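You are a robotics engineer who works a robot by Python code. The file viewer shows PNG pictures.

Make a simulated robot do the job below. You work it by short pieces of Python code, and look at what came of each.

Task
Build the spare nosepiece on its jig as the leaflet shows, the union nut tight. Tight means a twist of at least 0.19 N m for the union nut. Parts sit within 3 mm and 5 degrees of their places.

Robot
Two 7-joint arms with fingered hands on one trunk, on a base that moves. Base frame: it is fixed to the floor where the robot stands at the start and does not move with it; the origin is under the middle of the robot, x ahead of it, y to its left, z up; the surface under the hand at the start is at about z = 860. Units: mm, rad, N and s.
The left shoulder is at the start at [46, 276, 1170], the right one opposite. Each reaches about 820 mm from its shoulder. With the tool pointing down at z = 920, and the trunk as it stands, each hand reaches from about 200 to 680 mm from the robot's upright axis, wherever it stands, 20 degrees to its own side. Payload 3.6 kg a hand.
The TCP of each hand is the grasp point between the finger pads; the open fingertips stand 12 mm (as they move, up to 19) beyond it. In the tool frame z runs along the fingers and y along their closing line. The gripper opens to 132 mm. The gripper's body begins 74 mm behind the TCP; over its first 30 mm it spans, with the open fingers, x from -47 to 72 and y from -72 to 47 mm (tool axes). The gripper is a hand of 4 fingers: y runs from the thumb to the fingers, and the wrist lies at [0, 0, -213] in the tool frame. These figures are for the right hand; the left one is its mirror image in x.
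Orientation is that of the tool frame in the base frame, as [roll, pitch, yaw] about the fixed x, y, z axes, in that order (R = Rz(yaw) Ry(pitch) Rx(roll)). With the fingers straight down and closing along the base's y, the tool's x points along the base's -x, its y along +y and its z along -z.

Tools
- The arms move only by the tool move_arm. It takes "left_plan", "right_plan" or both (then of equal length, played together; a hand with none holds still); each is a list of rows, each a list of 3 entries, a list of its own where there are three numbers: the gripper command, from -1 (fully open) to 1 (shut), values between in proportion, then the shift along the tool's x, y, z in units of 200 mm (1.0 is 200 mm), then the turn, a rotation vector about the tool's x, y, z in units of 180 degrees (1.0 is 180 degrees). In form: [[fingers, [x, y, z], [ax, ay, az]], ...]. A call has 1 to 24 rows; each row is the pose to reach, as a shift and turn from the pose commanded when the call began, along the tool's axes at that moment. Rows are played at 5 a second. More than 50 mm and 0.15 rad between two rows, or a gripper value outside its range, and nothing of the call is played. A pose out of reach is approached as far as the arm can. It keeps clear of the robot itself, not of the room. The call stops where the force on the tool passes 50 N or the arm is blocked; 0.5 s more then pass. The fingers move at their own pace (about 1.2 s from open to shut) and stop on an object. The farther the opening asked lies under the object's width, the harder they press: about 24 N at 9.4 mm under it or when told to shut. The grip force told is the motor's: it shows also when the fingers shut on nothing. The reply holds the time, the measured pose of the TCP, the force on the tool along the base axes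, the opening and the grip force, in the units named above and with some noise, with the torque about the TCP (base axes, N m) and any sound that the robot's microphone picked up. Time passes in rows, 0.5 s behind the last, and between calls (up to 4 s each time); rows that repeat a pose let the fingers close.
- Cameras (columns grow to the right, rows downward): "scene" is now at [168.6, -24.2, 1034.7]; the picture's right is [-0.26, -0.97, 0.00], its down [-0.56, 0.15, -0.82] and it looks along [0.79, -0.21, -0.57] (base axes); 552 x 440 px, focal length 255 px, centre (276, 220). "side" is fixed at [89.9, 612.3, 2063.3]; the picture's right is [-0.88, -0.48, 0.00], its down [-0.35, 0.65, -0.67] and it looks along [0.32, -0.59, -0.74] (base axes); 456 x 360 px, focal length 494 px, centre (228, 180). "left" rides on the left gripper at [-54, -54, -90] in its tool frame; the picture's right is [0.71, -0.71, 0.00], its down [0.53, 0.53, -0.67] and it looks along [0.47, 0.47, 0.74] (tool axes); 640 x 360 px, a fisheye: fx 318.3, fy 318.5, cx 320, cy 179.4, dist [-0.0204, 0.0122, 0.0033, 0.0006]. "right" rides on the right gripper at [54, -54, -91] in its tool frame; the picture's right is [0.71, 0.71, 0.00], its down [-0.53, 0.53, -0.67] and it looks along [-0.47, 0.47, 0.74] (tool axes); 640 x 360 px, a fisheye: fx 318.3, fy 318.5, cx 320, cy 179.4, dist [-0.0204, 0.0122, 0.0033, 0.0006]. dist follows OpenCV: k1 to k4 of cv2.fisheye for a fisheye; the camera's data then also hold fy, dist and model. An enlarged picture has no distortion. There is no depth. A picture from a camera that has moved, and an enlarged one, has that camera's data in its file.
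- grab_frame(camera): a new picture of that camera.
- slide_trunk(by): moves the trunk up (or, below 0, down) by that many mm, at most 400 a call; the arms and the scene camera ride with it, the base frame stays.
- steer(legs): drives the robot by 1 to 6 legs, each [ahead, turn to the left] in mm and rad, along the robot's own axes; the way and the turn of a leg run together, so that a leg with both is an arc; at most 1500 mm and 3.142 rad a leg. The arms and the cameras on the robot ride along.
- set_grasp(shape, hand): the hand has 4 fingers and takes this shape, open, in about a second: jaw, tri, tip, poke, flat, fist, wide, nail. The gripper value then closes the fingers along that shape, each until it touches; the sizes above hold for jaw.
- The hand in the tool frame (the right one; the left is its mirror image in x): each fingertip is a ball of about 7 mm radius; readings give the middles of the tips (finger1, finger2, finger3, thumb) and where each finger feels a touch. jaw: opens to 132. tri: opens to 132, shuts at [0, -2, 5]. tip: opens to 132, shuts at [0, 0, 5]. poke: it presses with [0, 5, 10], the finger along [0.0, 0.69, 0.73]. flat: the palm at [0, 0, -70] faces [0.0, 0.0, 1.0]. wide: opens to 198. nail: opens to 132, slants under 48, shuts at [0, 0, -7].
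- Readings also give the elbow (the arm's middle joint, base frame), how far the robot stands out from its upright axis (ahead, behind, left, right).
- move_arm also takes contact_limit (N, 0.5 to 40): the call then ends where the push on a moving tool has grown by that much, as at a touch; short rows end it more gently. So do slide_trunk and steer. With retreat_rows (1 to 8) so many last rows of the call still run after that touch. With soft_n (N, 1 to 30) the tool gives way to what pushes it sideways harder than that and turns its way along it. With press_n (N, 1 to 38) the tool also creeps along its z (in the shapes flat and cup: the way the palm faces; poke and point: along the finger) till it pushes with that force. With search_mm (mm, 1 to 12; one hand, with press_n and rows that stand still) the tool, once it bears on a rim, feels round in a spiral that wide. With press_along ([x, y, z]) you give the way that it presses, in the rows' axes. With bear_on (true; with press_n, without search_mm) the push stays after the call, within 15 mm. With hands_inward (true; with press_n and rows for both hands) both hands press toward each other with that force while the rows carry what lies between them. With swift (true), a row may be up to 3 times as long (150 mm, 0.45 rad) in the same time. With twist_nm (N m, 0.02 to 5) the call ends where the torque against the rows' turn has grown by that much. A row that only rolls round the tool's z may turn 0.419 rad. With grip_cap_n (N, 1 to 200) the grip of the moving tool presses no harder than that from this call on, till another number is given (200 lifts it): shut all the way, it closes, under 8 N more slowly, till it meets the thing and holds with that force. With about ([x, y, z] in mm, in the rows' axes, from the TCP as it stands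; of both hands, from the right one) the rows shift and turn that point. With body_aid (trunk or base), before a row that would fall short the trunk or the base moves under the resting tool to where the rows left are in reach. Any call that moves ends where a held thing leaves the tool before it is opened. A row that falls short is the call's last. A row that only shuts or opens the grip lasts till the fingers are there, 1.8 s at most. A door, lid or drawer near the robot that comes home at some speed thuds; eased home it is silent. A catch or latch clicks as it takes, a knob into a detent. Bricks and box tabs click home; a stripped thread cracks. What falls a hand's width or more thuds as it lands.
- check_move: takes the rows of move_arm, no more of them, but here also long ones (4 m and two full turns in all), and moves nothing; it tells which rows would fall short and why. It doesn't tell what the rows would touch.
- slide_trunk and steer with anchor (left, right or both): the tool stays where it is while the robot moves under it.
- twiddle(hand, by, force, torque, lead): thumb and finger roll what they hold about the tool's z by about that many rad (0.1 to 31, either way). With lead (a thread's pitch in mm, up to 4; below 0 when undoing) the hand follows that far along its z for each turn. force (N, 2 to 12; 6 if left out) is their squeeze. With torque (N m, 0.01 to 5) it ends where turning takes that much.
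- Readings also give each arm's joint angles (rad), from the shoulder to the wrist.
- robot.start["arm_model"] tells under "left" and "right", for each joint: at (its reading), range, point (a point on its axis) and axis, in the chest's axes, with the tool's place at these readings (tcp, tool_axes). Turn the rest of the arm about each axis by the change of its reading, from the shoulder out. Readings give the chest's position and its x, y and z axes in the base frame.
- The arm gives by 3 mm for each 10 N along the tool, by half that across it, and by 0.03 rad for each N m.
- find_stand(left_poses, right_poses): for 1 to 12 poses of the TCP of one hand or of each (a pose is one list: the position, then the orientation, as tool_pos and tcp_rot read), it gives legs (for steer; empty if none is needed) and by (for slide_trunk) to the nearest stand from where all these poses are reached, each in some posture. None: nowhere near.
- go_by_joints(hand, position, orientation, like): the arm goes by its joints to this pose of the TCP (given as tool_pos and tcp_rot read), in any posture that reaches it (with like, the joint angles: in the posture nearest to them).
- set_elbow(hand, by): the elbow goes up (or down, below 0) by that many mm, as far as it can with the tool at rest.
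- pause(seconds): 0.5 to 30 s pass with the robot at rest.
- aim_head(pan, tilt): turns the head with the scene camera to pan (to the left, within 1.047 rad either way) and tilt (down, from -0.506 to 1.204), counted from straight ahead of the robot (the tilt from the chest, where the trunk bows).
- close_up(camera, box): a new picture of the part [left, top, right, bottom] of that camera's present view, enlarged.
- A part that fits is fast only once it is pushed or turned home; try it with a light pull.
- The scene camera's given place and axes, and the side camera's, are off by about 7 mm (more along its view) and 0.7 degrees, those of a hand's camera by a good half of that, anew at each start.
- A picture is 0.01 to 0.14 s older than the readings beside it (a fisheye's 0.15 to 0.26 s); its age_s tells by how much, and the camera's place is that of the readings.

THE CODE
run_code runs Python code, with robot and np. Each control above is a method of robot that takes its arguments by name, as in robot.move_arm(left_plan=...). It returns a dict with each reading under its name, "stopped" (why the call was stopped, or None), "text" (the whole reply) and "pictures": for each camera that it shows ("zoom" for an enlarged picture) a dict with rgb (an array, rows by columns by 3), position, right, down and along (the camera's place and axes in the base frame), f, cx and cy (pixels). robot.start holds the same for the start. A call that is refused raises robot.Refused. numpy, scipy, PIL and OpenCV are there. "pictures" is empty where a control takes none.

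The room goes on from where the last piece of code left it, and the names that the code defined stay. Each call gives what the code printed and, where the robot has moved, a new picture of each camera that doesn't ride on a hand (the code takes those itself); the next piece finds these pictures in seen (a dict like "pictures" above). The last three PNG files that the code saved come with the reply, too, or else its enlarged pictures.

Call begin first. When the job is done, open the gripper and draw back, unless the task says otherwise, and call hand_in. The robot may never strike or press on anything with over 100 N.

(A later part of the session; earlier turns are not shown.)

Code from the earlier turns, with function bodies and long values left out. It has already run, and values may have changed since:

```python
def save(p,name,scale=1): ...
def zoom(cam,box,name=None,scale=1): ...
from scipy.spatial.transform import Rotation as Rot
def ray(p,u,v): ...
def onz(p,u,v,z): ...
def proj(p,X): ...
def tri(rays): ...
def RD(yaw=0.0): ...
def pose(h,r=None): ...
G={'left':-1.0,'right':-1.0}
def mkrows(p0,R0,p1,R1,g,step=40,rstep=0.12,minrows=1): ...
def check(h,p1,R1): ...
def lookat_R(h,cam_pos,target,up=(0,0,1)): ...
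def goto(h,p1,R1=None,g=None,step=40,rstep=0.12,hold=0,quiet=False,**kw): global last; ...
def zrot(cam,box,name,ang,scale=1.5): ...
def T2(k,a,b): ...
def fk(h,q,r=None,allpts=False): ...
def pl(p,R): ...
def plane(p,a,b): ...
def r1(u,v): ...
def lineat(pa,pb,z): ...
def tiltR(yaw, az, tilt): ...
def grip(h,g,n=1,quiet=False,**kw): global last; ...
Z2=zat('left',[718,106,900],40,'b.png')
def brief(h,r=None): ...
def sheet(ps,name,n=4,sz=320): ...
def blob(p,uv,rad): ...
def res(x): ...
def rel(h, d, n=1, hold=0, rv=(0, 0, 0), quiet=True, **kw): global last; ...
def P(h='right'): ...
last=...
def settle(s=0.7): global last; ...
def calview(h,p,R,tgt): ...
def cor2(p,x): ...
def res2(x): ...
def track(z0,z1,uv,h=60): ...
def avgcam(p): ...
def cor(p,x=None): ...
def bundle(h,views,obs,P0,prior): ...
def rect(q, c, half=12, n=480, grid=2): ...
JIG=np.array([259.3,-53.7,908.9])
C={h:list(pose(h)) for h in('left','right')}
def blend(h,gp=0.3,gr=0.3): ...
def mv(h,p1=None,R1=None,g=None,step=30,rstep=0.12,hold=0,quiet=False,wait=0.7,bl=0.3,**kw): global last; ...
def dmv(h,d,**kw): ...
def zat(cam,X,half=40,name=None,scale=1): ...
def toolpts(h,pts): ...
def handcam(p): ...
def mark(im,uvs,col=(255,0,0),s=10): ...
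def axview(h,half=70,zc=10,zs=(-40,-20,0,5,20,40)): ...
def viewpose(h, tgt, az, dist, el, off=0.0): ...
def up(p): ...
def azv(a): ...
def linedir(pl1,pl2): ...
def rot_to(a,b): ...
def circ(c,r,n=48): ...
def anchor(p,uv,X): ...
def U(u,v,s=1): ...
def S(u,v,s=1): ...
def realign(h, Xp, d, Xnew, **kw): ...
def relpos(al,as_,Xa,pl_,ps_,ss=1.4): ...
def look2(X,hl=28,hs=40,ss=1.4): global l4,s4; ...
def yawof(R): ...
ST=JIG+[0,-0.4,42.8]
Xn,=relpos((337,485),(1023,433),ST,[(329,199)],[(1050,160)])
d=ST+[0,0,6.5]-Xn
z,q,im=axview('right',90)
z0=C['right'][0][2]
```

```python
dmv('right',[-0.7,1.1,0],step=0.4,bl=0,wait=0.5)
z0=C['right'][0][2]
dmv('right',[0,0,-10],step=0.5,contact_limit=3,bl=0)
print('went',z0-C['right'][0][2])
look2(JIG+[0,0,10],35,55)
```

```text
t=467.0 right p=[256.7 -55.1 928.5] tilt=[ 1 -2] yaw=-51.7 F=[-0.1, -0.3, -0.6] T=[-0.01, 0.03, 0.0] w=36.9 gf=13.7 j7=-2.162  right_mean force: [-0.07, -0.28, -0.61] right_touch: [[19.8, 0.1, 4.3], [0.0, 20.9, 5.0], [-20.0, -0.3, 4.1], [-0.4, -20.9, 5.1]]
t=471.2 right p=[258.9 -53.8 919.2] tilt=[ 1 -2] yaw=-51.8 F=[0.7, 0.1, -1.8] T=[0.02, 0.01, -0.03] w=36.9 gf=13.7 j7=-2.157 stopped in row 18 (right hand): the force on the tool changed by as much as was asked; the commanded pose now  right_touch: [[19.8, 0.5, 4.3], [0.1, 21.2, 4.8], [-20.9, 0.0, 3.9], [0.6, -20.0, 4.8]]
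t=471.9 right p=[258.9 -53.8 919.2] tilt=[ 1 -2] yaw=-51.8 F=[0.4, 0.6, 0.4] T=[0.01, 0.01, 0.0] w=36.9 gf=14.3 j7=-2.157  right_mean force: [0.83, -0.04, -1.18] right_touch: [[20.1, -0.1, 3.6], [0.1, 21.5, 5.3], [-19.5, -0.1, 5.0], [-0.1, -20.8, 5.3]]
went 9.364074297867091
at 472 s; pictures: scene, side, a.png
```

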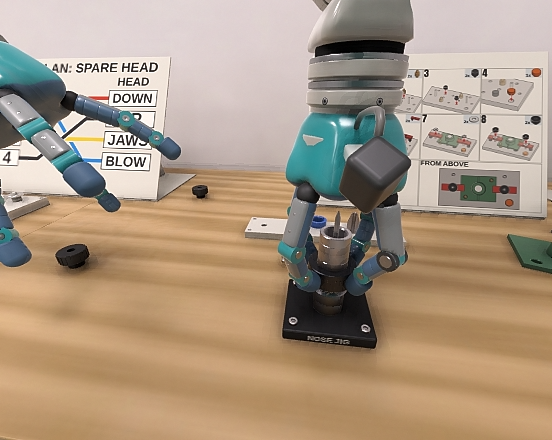

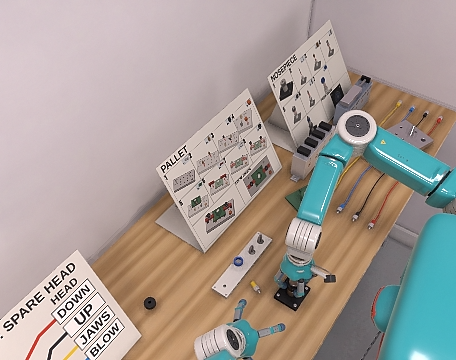

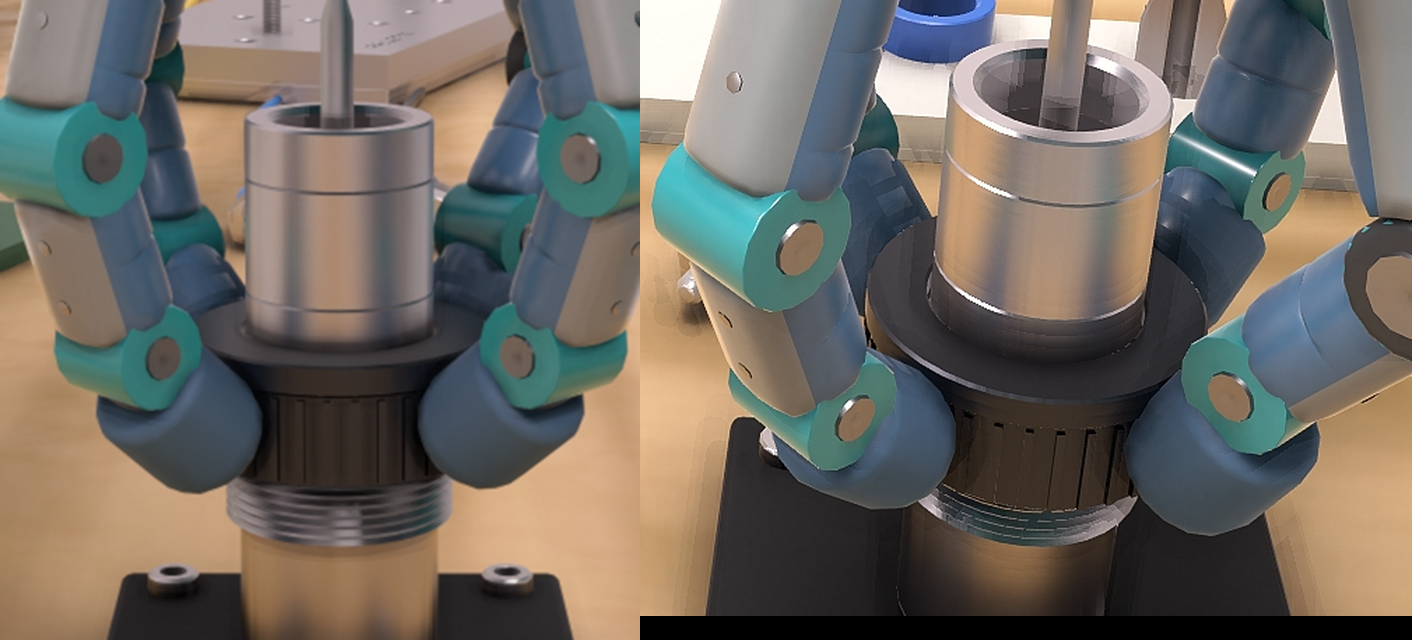

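```python
for i in range(3):
    st=dmv('right',[0,0,-0.6],step=0.3,contact_limit=4,bl=0)
    if st or last['right_mean force'][2]>2: break
look2(JIG+[0,0,10],35,55)
```

```text
t=473.7 right p=[258.9 -53.8 919.2] tilt=[ 1 -2] yaw=-51.8 F=[0.1, 0.1, -1.1] T=[0.01, -0.03, -0.01] w=36.9 gf=14.4 j7=-2.157  right_mean force: [0.61, 0.28, -0.42] right_touch: [[19.7, 0.3, 3.6], [-0.2, 20.5, 4.7], [-20.3, 0.0, 3.9], [0.3, -20.3, 5.1]]
t=475.5 right p=[258.9 -53.7 919. ] tilt=[ 1 -2] yaw=-51.8 F=[-0.7, 0.7, 1.7] T=[0.01, -0.01, 0.01] w=36.9 gf=14.2 j7=-2.157  right_mean force: [0.54, -0.11, 1.91] right_touch: [[19.7, 0.6, 4.0], [-0.3, 21.5, 5.1], [-20.0, -1.1, 3.7], [-0.5, -20.2, 5.0]]
t=477.3 right p=[258.9 -53.8 919. ] tilt=[ 1 -2] yaw=-51.8 F=[0.2, 0.1, 0.9] T=[0.0, 0.01, 0.0] w=36.9 gf=14.6 j7=-2.157  right_mean force: [0.8, 0.07, 1.89] right_touch: [[20.4, 0.3, 3.9], [0.1, 21.4, 5.1], [-20.6, 1.0, 5.0], [0.0, -19.9, 4.3]]
at 477 s; pictures: scene, side, a.png
```

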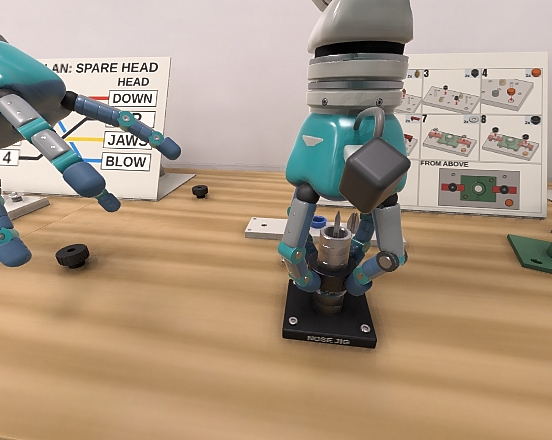

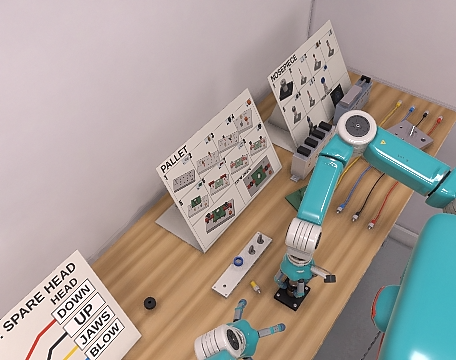

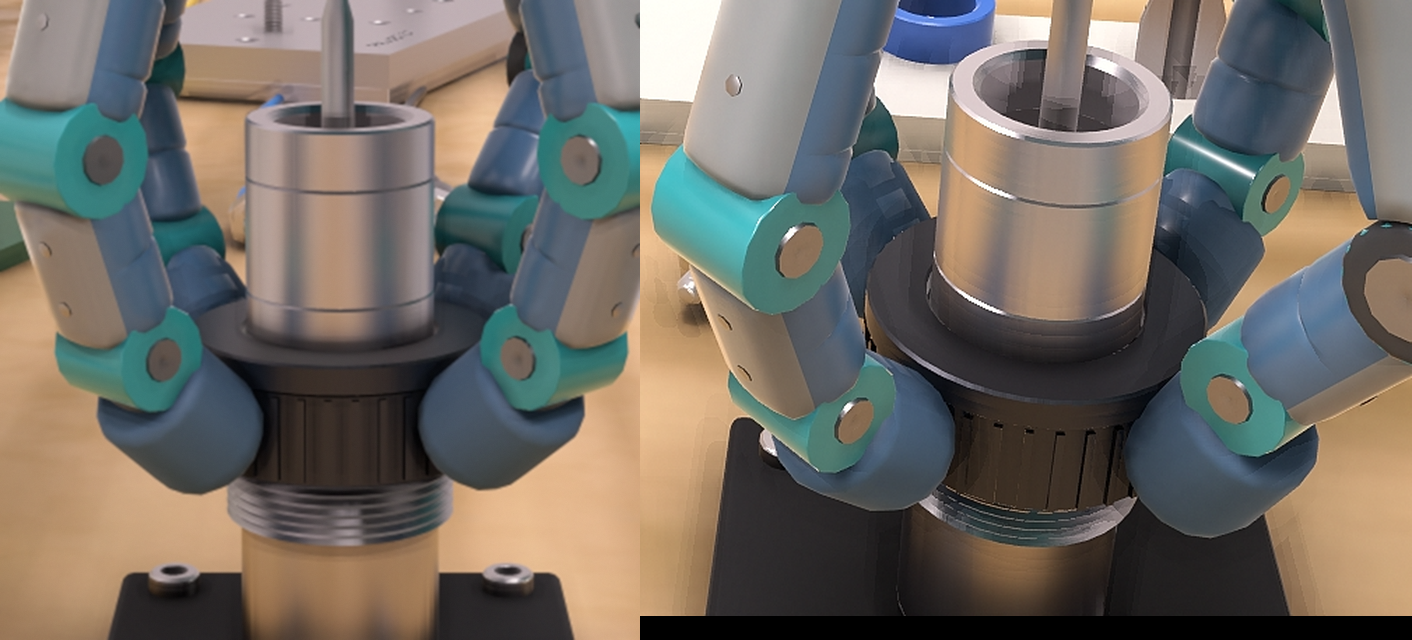

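```python
def screw(ang,rstep=0.15,lead=1.5,tw=0.12,hold=0,**kw):
    global last
    h='right'; n=int(np.ceil(abs(ang)/rstep)); p0,R0=C[h]
    rows=[[float(G[h]),[0.,0.,float(lead*ang*(i+1)/n/2/np.pi/200)],[0.,0.,float(ang*(i+1)/n/np.pi)]] for i in range(n)]
    rows+=[rows[-1]]*hold
    j0=last['right_joint angles'][6]
    if tw: kw['twist_nm']=tw
    last=robot.move_arm(right_plan=rows,**kw); st=last['stopped']
    if st: brief(h)
    settle(0.6)
    if st: C[h]=list(pose(h))
    else: C[h]=[p0+R0@np.array(rows[-1][1])*200,R0@Rot.from_euler('z',ang).as_matrix()]
    brief(h); print('   turned',round(last['right_joint angles'][6]-j0,3))
    return st
for k in range(3):
    if screw(1.57): break
look2(JIG+[0,0,10],35,55)
```

```text
t=480.6 right p=[259.1 -53.  918. ] tilt=[3 0] yaw=-141.4 F=[0.5, 1.2, 4.5] T=[0.0, 0.0, 0.02] w=37.1 gf=13.9 j7=-0.6  right_mean force: [0.46, 1.62, 4.08] right_touch: [[21.7, -0.1, 4.2], [0.1, 20.5, 5.6], [-19.7, 0.2, 3.3], [0.3, -19.1, 4.9]]
   turned 1.557
t=484.0 right p=[259.3 -52.4 917.4] tilt=[ 3 -1] yaw=128.7 F=[1.7, 1.5, 3.5] T=[0.03, 0.0, 0.04] w=37.2 gf=14.1 j7=0.951  right_mean force: [0.56, 1.72, 3.61] right_touch: [[19.8, -0.1, 4.4], [0.1, 20.8, 4.8], [-20.4, 0.1, 4.4], [0.6, -20.5, 5.1]]
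   turned 1.551
t=487.3 right p=[259.2 -52.9 917. ] tilt=[ 5 -5] yaw=38.3 F=[3.3, 0.2, 2.8] T=[0.01, 0.01, 0.03] w=37.3 gf=14.1 j7=2.494  right_mean force: [2.59, 0.2, 3.03] right_touch: [[19.9, -0.2, 3.9], [-0.4, 21.0, 4.6], [-19.7, 0.0, 3.6], [0.2, -19.9, 5.3]]
   turned 1.543
at 487 s; pictures: scene, side, a.png
```

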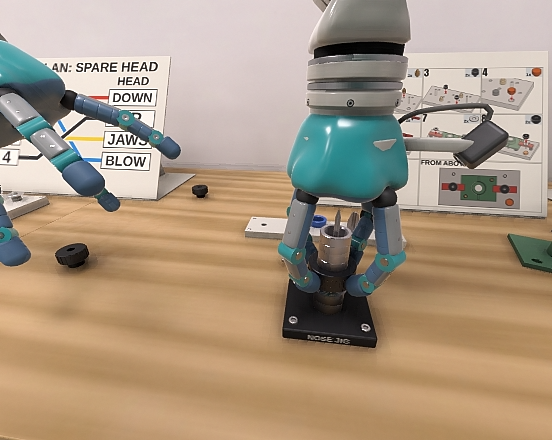

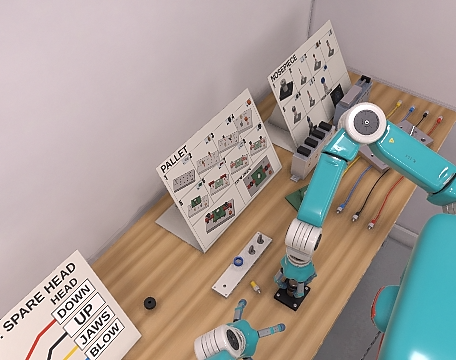

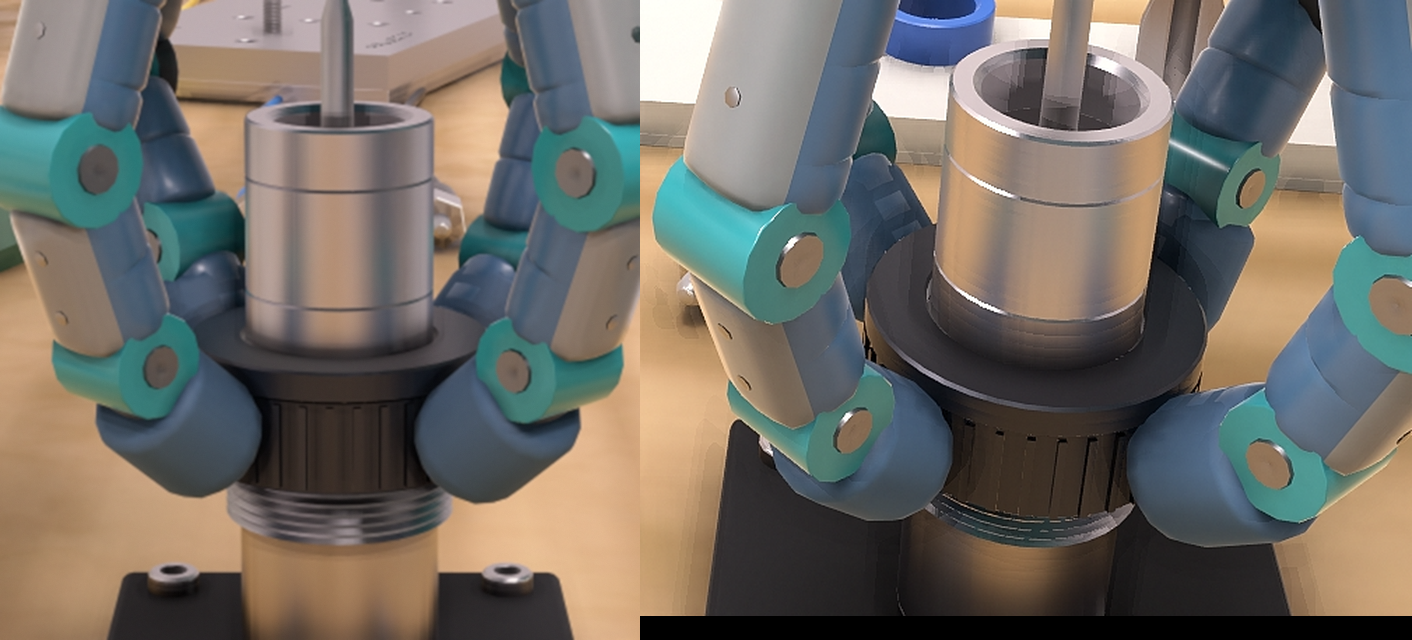

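```python
def rewind(ang,z,cap=14):
    global last
    mv('right',g=0.18,hold=2,bl=0,quiet=True)
    n=int(np.ceil(abs(ang)/0.3)); p0,R0=C['right']
    for part in range(2):
        rows=[[float(G['right']),[0.,0.,0.],[0.,0.,float(-ang/2*(i+1)/(n//2+1)/np.pi)]] for i in range(n//2+1)]
        last=robot.move_arm(right_plan=rows)
        if last['stopped']: brief('right'); raise Exception('stopped')
    C['right']=[p0,R0@Rot.from_euler('z',-ang).as_matrix()]
    settle(0.7); blend('right',0.4,0.5)
    mv('right',[JIG[0]-0.2,JIG[1]+0.2,z],RD(yawof(C['right'][1])),quiet=True)
    mv('right',g=1,hold=3,bl=0,grip_cap_n=cap)
rewind(4.71,917.3)
for k in range(3):
    if screw(1.57,rstep=0.1): break
look2(JIG+[0,0,10],35,55)
```

```text
t=499.1 right p=[259.1 -53.2 916.4] tilt=[0 0] yaw=-51.3 F=[0.1, 0.4, 1.0] T=[0.02, -0.04, -0.04] w=37.1 gf=14.3 j7=-2.166  right_mean force: [-0.2, 0.52, 0.13] right_touch: [[21.0, 0.1, 4.7], [0.0, 19.7, 5.6], [-19.5, 0.2, 5.5], [0.0, -20.0, 4.2]]
t=503.4 right p=[259.2 -54.5 916.8] tilt=[ 1 -3] yaw=-141.7 F=[0.2, 3.1, 0.0] T=[0.03, 0.02, 0.06] w=37.1 gf=13.9 j7=-0.597  right_mean force: [0.54, 2.72, -0.16] right_touch: [[21.4, -0.2, 4.8], [-0.6, 19.7, 4.8], [-19.7, -0.3, 4.5], [0.3, -21.0, 4.6]]
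   turned 1.569
t=507.7 right p=[259.1 -54.2 916.4] tilt=[-1  4] yaw=128.8 F=[0.6, 3.3, -1.2] T=[0.04, 0.0, 0.05] w=37.3 gf=13.9 j7=0.951  right_mean force: [0.21, 3.19, -0.06] right_touch: [[19.3, -0.5, 4.8], [0.1, 20.3, 4.5], [-20.3, 0.5, 5.4], [0.5, -20.6, 5.0]]
   turned 1.548
t=512.0 right p=[259.5 -54.1 916.4] tilt=[2 1] yaw=38.9 F=[1.7, 3.6, 0.5] T=[0.03, -0.04, 0.03] w=37.2 gf=14.0 j7=2.491  right_mean force: [2.24, 3.69, 0.42] right_touch: [[20.4, 0.0, 5.5], [0.1, 20.7, 5.2], [-20.0, -0.3, 4.6], [0.0, -20.1, 5.2]]
   turned 1.54
at 512 s; pictures: scene, side, a.png
```

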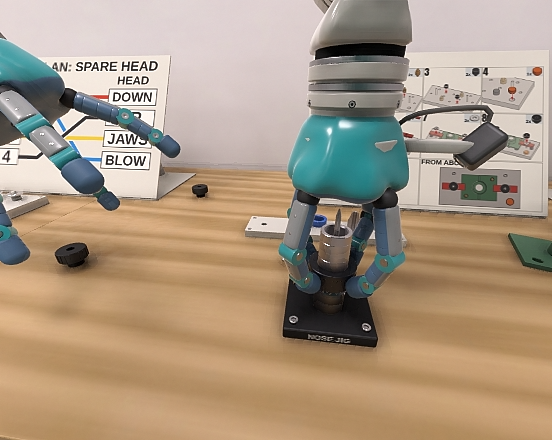

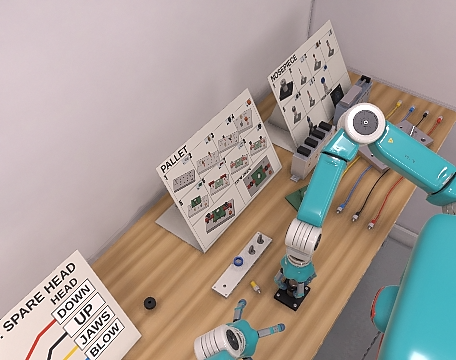

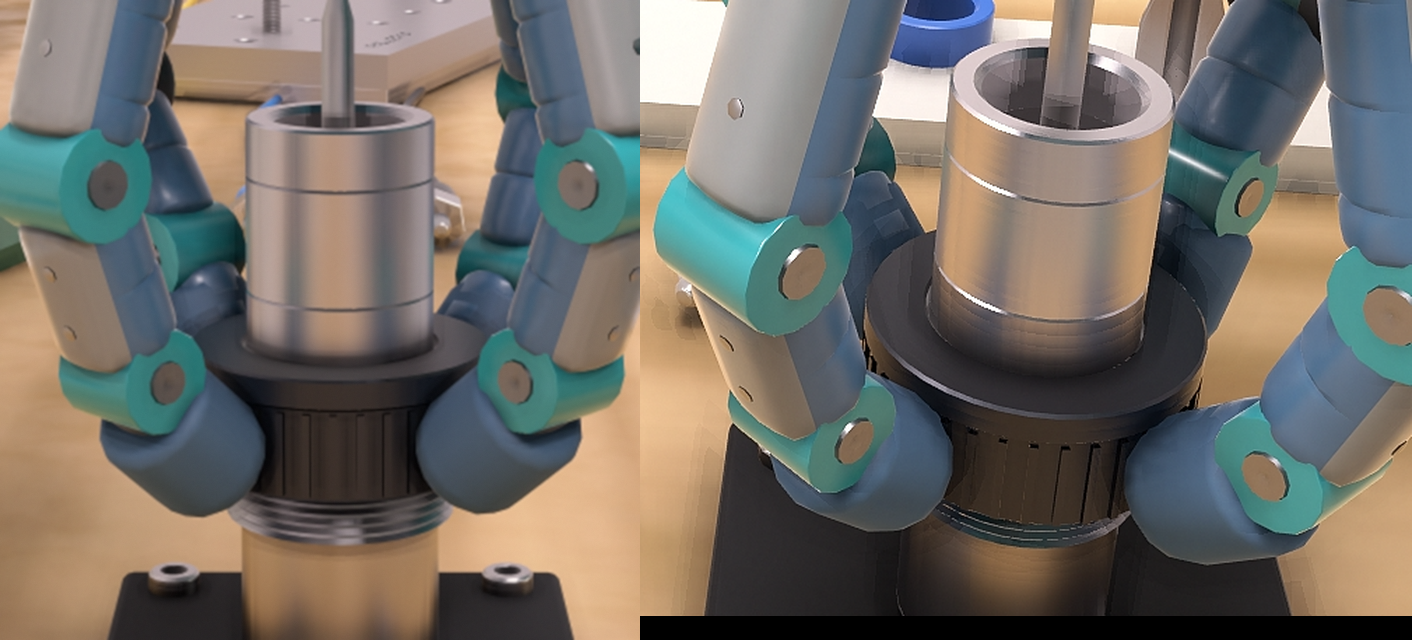

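```python
def relax(k=0.17):
    F=np.array(last['right_mean force']); d=np.r_[F[:2]*k,0]
    if np.linalg.norm(d)>0.2: dmv('right',d,bl=0,quiet=True,wait=0.5)
rewind(4.71,916.7)
for k in range(3):
    st=screw(1.57,rstep=0.08)
    if st: break
    relax()
look2(JIG+[0,0,10],35,55)
```

```text
t=523.1 right p=[259.2 -53.5 915.4] tilt=[0 3] yaw=-51.7 F=[0.9, -0.6, -0.3] T=[-0.05, -0.04, -0.02] w=36.5 gf=9.3 j7=-2.155  right_mean force: [0.25, -0.36, -0.01] right_touch: [[19.7, -0.3, 5.0], [0.8, 21.2, 4.6], [-20.8, -0.4, 4.7], [0.7, -19.7, 5.4]]
t=528.2 right p=[259.4 -53.5 915.1] tilt=[4 0] yaw=-141.6 F=[0.8, 3.1, 0.7] T=[0.05, 0.05, 0.04] w=36.1 gf=13.9 j7=-0.593  right_mean force: [0.73, 3.05, -0.27] right_touch: [[19.3, 0.6, 5.4], [-0.3, 20.5, 4.4], [-19.5, 0.0, 5.4], [-0.8, -19.9, 4.5]]
   turned 1.562
t=534.9 right p=[259.8 -52.8 916.8] tilt=[ 0 -1] yaw=128.7 F=[0.0, 1.1, -0.5] T=[0.02, 0.01, 0.06] w=35.9 gf=9.6 j7=0.951  right_mean force: [0.17, 0.08, 0.05] right_touch: [[20.2, -0.2, 4.8], [0.8, 21.1, 4.9], [-19.9, -0.1, 6.2], [0.4, -20.5, 4.5]]
   turned 1.548
t=540.0 right p=[259.6 -53.2 916.3] tilt=[3 1] yaw=38.8 F=[-0.6, -1.0, 0.0] T=[0.0, -0.02, 0.03] w=35.5 gf=9.1 j7=2.498  right_mean force: [-0.09, -0.41, 0.58] right_touch: [[19.7, 0.6, 4.8], [0.6, 21.2, 5.0], [-19.4, 0.1, 5.8], [0.8, -19.6, 5.3]]
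   turned 1.547
at 540 s; pictures: scene, side, a.png
```

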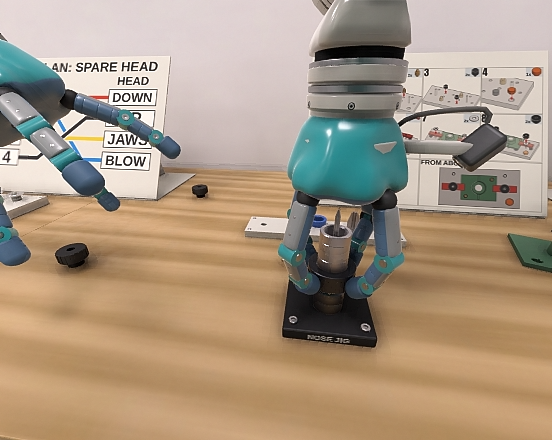

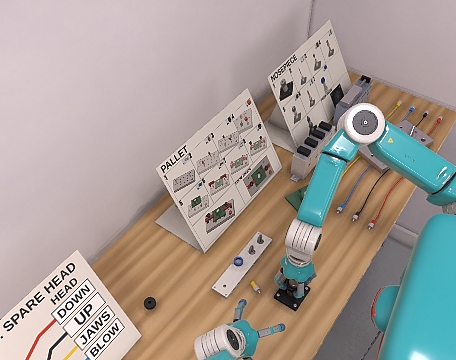

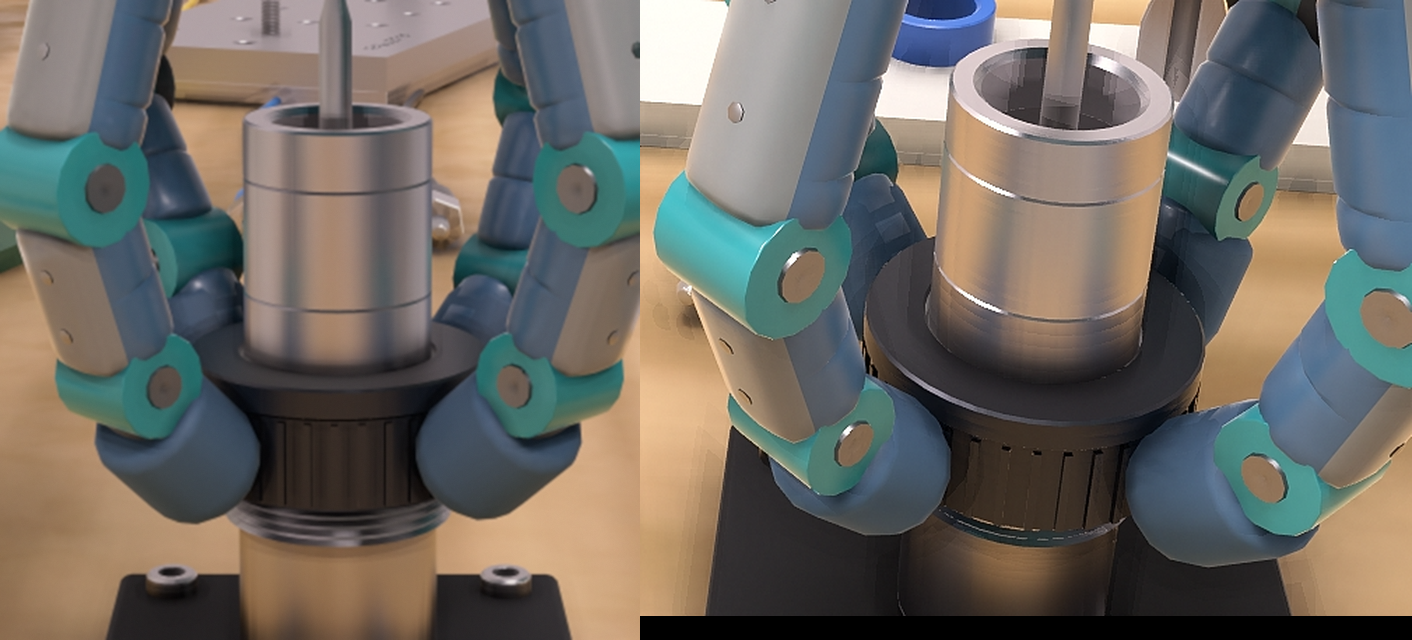

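```python
rewind(4.71,916.0,cap=16)
for k in range(3):
    st=screw(1.57,rstep=0.07)
    if st: break
    relax()
look2(JIG+[0,0,10],35,55)
```

```text
t=551.7 right p=[257.5 -54.4 916.5] tilt=[0 0] yaw=-51.7 F=[-0.2, -0.4, -0.5] T=[-0.02, 0.01, -0.04] w=36.2 gf=14.9 j7=-2.162  right_mean force: [0.58, 0.02, -0.18] right_touch: [[21.2, 0.0, 5.4], [0.5, 21.3, 4.6], [-19.5, 0.5, 5.8], [0.6, -20.6, 5.4]]
t=557.4 right p=[257.8 -53.3 915.1] tilt=[6 1] yaw=-141.4 F=[-0.8, 2.8, 0.2] T=[0.05, 0.0, 0.04] w=36.4 gf=16.2 j7=-0.588  right_mean force: [-0.7, 2.34, 0.37] right_touch: [[21.1, -0.1, 5.5], [-0.5, 19.7, 4.4], [-20.1, -0.4, 5.7], [0.1, -19.8, 5.0]]
   turned 1.574
t=564.3 right p=[260.  -53.4 914.6] tilt=[ 0 -5] yaw=128.7 F=[-2.3, 3.8, 0.4] T=[0.03, 0.04, 0.02] w=36.3 gf=16.6 j7=0.956  right_mean force: [-1.61, 3.08, -0.22] right_touch: [[21.3, 0.2, 5.5], [0.2, 19.8, 3.8], [-20.1, 0.4, 5.1], [-0.6, -20.3, 5.3]]
   turned 1.544
t=570.2 right p=[260.5 -53.2 914.2] tilt=[ 1 -3] yaw=52.1 F=[-0.2, 0.1, 1.5] T=[0.03, 0.0, -0.13] w=36.2 gf=16.1 j7=2.265 stopped in row 21 (right hand): the torque grew by the amount asked; the commanded pose is now the measured on right_touch: [[21.5, 0.5, 5.1], [0.3, 19.7, 4.3], [-19.7, 0.3, 4.5], [-0.2, -20.4, 4.8]]
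t=570.8 right p=[260.4 -53.2 914.2] tilt=[ 2 -3] yaw=52.0 F=[0.9, 0.5, 2.1] T=[0.01, -0.03, -0.1] w=36.4 gf=15.8 j7=2.267  right_mean force: [0.89, 0.06, 1.6] right_touch: [[21.0, 0.0, 4.5], [-0.5, 19.9, 4.1], [-19.9, 0.0, 4.6], [0.1, -19.9, 4.9]]
   turned 1.309
at 571 s; pictures: scene, side, a.png
```

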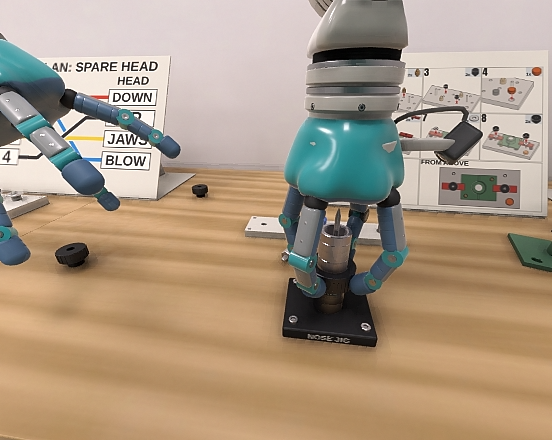

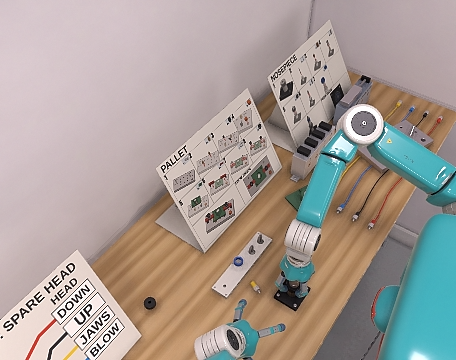

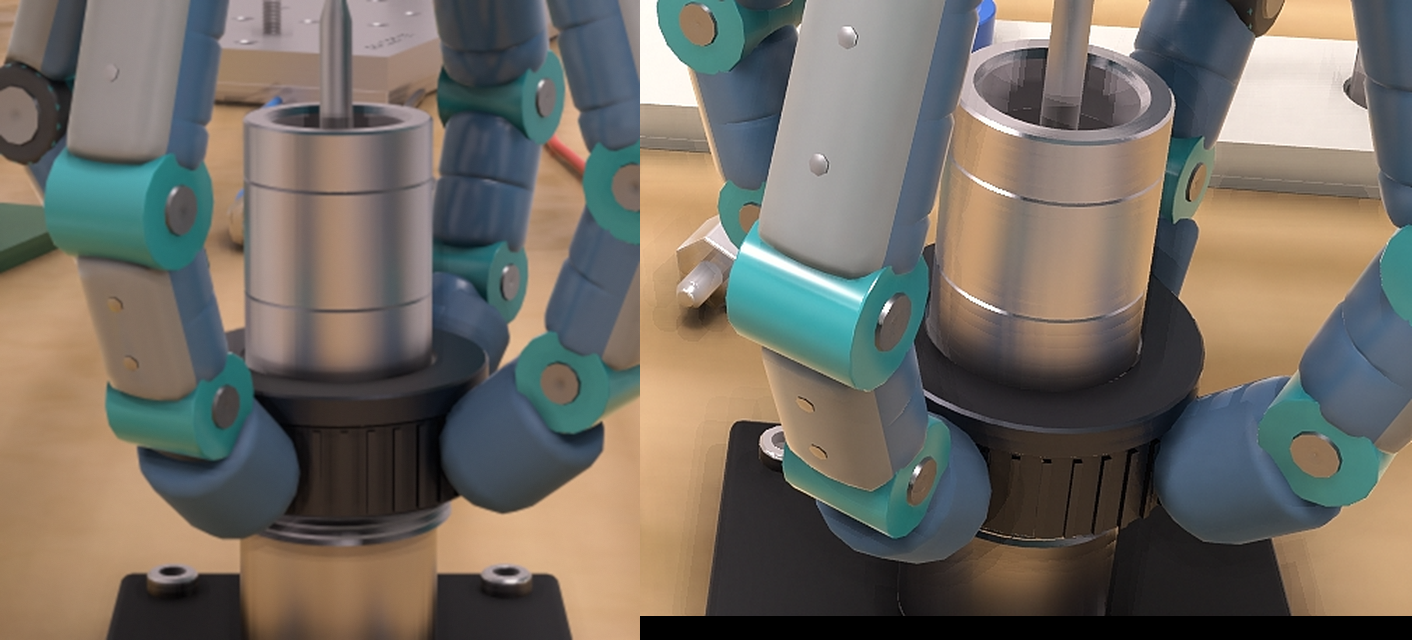

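```python
def tq(n=5):
    T=[];F=[]
    for i in range(n):
        settle(0.5); T.append(last['right_torque'][2]); F.append(last['right_mean force'])
    return float(np.mean(T)),np.mean(F,0)
def turn(a):
    global last
    last=robot.move_arm(right_plan=[[float(G['right']),[0.,0.,0.],[0.,0.,float(a/2/np.pi)]],[float(G['right']),[0.,0.,0.],[0.,0.,float(a/np.pi)]]])
    C['right'][1]=C['right'][1]@Rot.from_euler('z',a).as_matrix()
    ex=[l for l in last['text'].split('\n') if 'sound' in l or 'heard' in l or 'crack' in l or 'click' in l]
    return last['stopped'],ex
print(tq())
for i in range(10):
    r=turn(0.02); t,F=tq(4)
    print(i,r,round(t,3),F,last['right_joint angles'][6],round(np.degrees(yawof(pose('right')[1])),2),last['right_grasp_force'])
    if t>0.2: break
```

```text
(-0.1, array([0.98, 0.06, 1.92]))
0 (None, []) 0.04 [ 0.62 -0.13  0.07] 2.281 51.14 15.9
1 (None, []) 0.175 [ 0.51 -0.27  0.1 ] 2.297 50.28 15.8
2 (None, []) 0.215 [ 0.86 -0.24 -0.24] 2.314 49.08 15.9
at 582 s; pictures: scene, side
```

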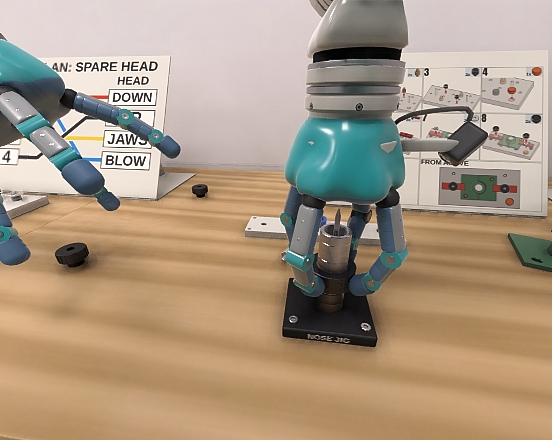

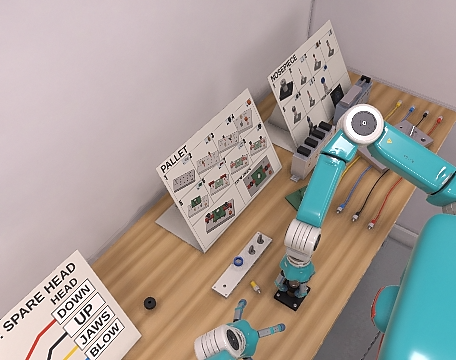

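```python
zA=zat('left',JIG+[0,0,2],22)
for i in range(8):
    r=turn(0.02); t,F=tq(5)
    print(i,r,round(t,3),F,last['right_joint angles'][6],round(np.degrees(yawof(pose('right')[1])),2),last['right_grasp_force'])
    if t>0.27: break
zB=zat('left',JIG+[0,0,2],22)
save(np.vstack([up(zA)[200:480],up(zB)[200:480]]),'a.png',1.5)
```

```text
0 (None, []) 0.244 [ 2.6   0.03 -0.01] 2.337 47.99 15.8
1 (None, []) 0.232 [0.92 2.59 0.1 ] 2.354 47.02 16.4
2 (None, []) 0.244 [0.82 0.16 0.01] 2.37 45.99 15.2
3 (None, []) 0.272 [ 0.77  0.19 -0.08] 2.393 44.72 15.7
at 596 s; pictures: scene, side, a.png
```

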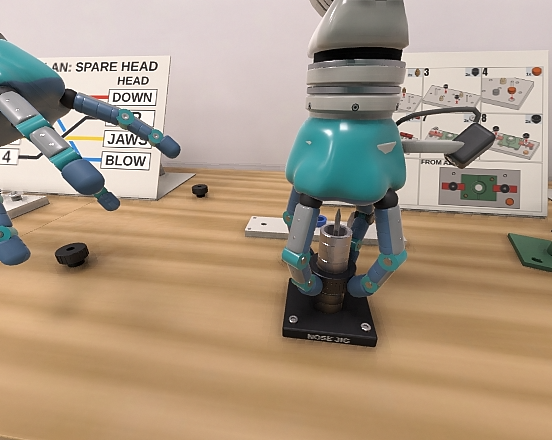

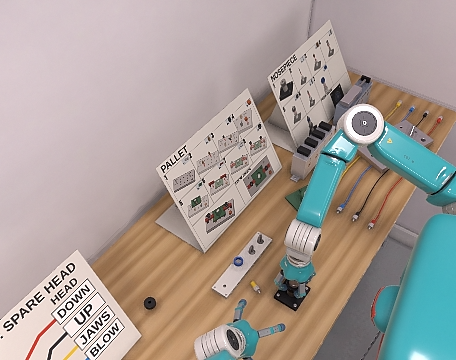

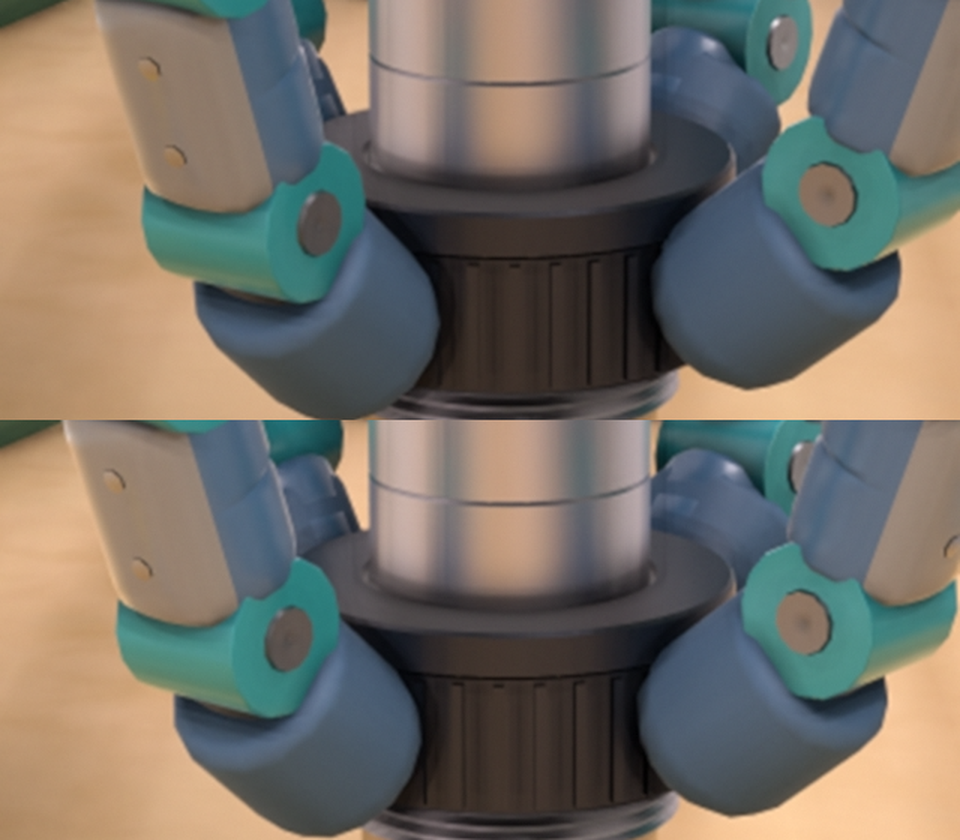

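```python
for i in range(2):
    r=turn(0.02); t,F=tq(6)
    print(i,r,round(t,3),F,last['right_joint angles'][6])
    if t>0.295: break
turn(-0.025); print(tq(2))
mv('right',g=0.15,hold=3,bl=0,quiet=True); print('zero',tq(6))
C['right']=list(pose('right'))
mv('right',[259.3,-53.7,1020],RD(np.radians(60)),step=10,rstep=0.03)
look2(JIG+[0,0,25],40,60)
```

```text
0 (None, []) 0.275 [ 0.94 -0.12  0.18] 2.41
1 (None, []) 0.285 [ 2.84 -0.1  -0.09] 2.431
(0.2, array([ 1.29, -0.14, -0.21]))
zero (-0.0033333333333333327, array([-0.13, -0.03, -0.1 ]))
t=614.6 right p=[ 257.8  -54.2 1020.7] tilt=[-5 -2] yaw=60.0 F=[-0.6, 0.0, -0.2] T=[-0.01, 0.03, 0.0] w=55.9 gf=0.0 j7=2.025  right_mean force: [-0.06, -0.08, -0.09]
at 615 s; pictures: scene, side, a.png
```

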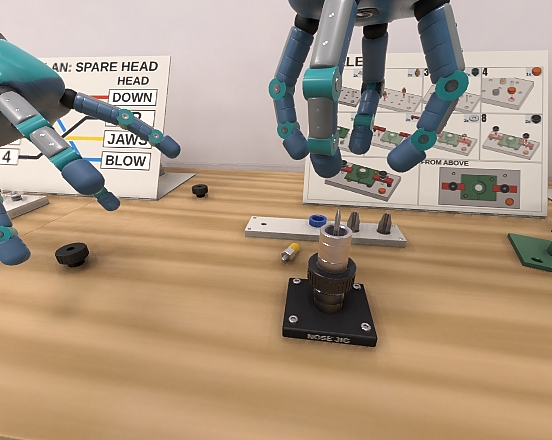

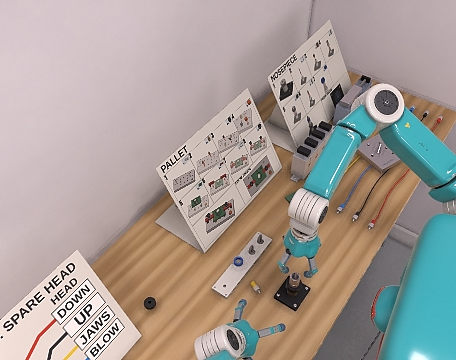

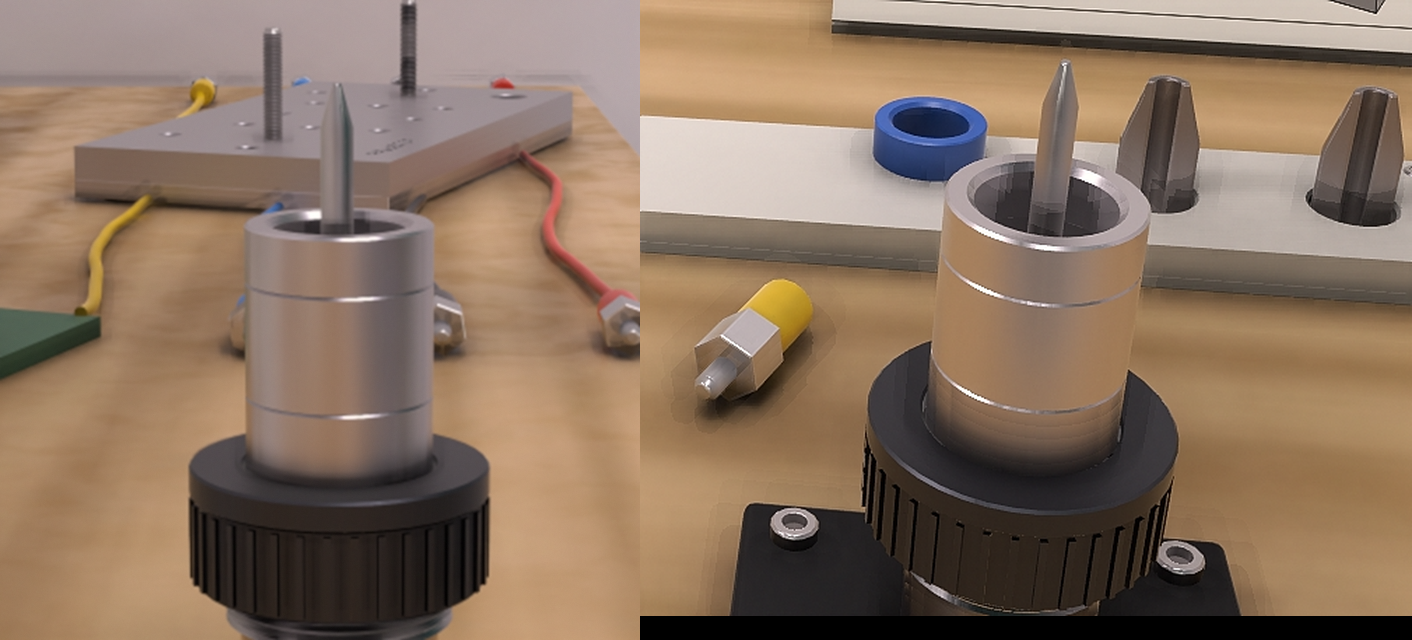

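```python
mv('right',[259.3+50,-53.7+10,1010],RD(np.radians(128.5-150+60)),step=20,g=-0.5,quiet=True)
mv('right',[259.3-0,-53.7+62,1010],RD(np.radians(38.5)),step=20,quiet=True)
rA=zat('right',ST,30)
J1=np.array([413.2,-118.0,898.]); J2=np.array([407.6,-163.0,898.])
mv('right',[380,-80,1020],RD(np.radians(60)),step=25,quiet=True,wait=0)
mv('right',[420,-75,965],RD(np.radians(38.5)),step=20,quiet=True)
b1=zat('right',J1+[0,0,-8],40); b1b=zat('right',J2+[0,0,-8],40)
mv('right',[413,-130,950],RD(np.radians(-6.5)),step=20)
b2=zat('right',J1+[0,0,-12],50); b2b=zat('right',J2+[0,0,-12],50)
sheet([rect(cor(rA),ST,15,420,1),rect(cor(b1),J1,15,420,1),rect(cor(b1b),J2,15,420,1)],'a.png',3,420)
save(np.hstack([b2['rgb'],b2b['rgb']]),'b.png')
```

```text
t=624.8 right p=[ 413.3 -131.1  949.5] tilt=[ 4 -3] yaw=-6.7 F=[-0.5, 0.2, -0.2] T=[0.0, -0.01, 0.0] w=96.5 gf=0.1 j7=2.642  right_mean force: [0.16, -0.01, 0.08]
at 625 s; pictures: scene, side, a.png, b.png
```

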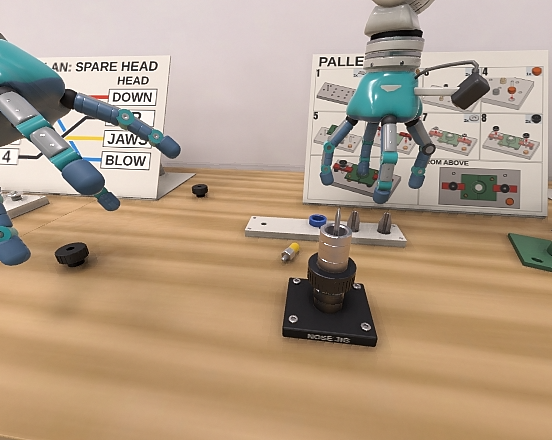

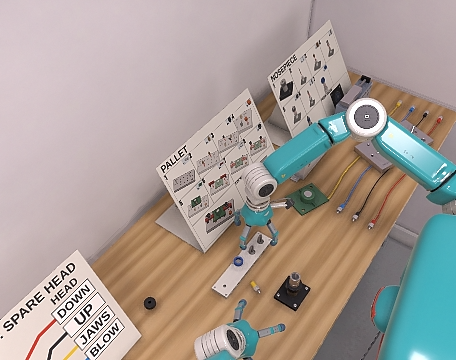

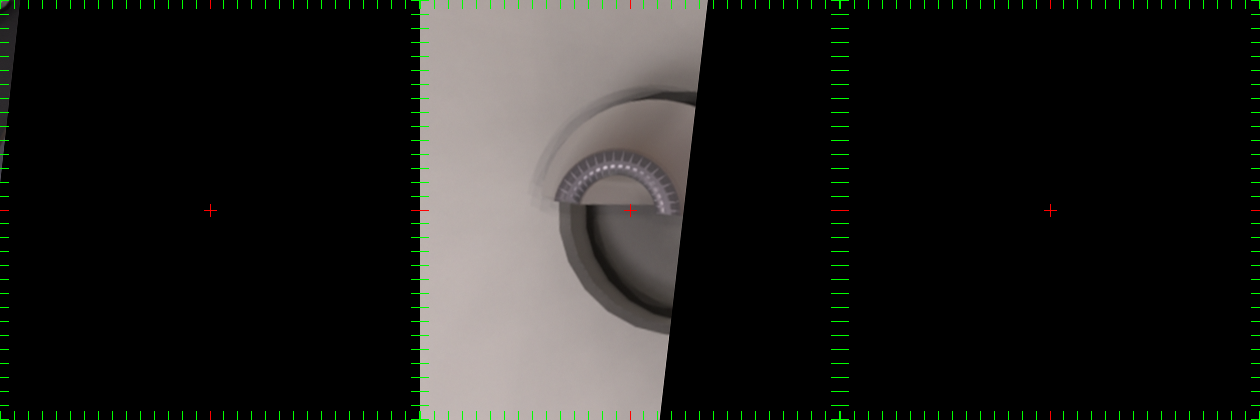

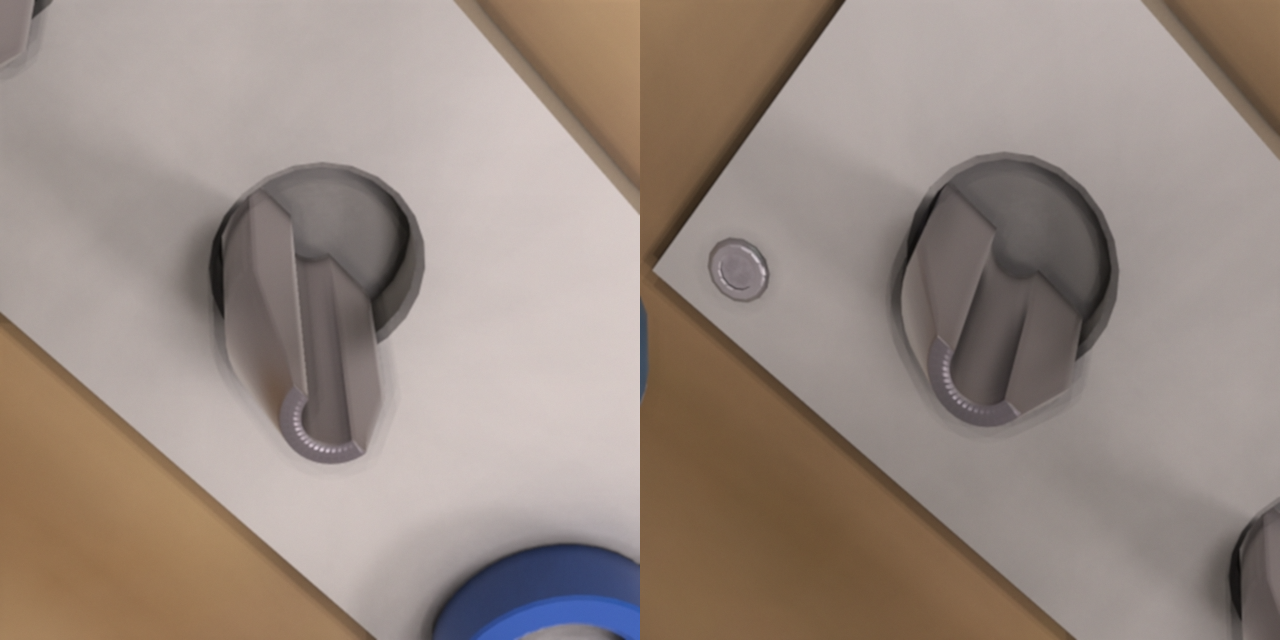

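```python
q,qb=cor(b2),cor(b2b)
for z in (897,898,899):
    a,b=onz(q,301,389,z),onz(q,362,456,z); c,d=onz(qb,299,337,z),onz(qb,378,417,z)
    print(z,(a+b)/2,np.linalg.norm(a-b),np.degrees(np.arctan2(*(b-a)[[1,0]]))-90,'|',(c+d)/2,np.linalg.norm(c-d),np.degrees(np.arctan2(*(d-c)[[1,0]]))-90)
for z in (862,863,864,865):
    a,b=onz(q,258,186,z),onz(q,372,301,z); c,d=onz(qb,305,183,z),onz(qb,442,318,z)
    print(z,(a+b)/2,np.linalg.norm(a-b),np.degrees(np.arctan2(*(b-a)[[1,0]]))-90,'|',(c+d)/2,np.linalg.norm(c-d),np.degrees(np.arctan2(*(d-c)[[1,0]]))-90)
print('pockets',onz(q,318,259,870.3),onz(qb,365,262,870.3))
print('scene shoulder',T2('jaws',(369,427),(402,390)),T2('jaws',(169,408),(264,380)))
print('groove',np.linalg.norm(onz(qb,354,232,864)-onz(qb,398,272,864)))
sheet([rect(cor(Z2|{'cam':'left'}),[712.3,103,900.2],16,480,1),rect(q,[413.5,-117.5,870.3],16,480,1)],'a.png',2,480)
```

```text
897 [ 413.72 -115.67  897.  ] 8.508474069303874 -10.712394041582002 | [ 408.66 -160.76  897.  ] 9.055782203367905 -8.880399949438967
898 [ 413.31 -116.1   898.  ] 8.447190950604998 -10.712394041582243 | [ 408.29 -160.87  898.  ] 8.99055704417252 -8.880399949439095
899 [ 412.91 -116.53  899.  ] 8.385907831906072 -10.712394041581732 | [ 407.93 -160.97  899.  ] 8.925331884977101 -8.880399949438882
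862 [ 413.81 -115.28  862.  ] 16.940085617443206 -6.713062046225957 | [ 408.74 -161.11  862.  ] 18.15046479738779 -6.040788710150821
863 [ 413.49 -115.63  863.  ] 16.84263851957225 -6.713062046226099 | [ 408.44 -161.19  863.  ] 18.04605504648943 -6.040788710150878
864 [ 413.16 -115.97  864.  ] 16.745191421701307 -6.713062046226256 | [ 408.15 -161.27  864.  ] 17.941645295591037 -6.040788710150977
865 [ 412.84 -116.32  865.  ] 16.647744323830334 -6.713062046226014 | [ 407.85 -161.35  865.  ] 17.83723554469267 -6.0407887101508635
pockets [ 412.1  -117.06  870.3 ] [ 407.65 -162.07  870.3 ]
scene shoulder (array([ 412.24, -126.84,  883.81]), 0.31) (array([ 412.46, -107.86,  885.75]), 0.39)
groove 5.569369985276461
at 625 s; pictures: a.png
```

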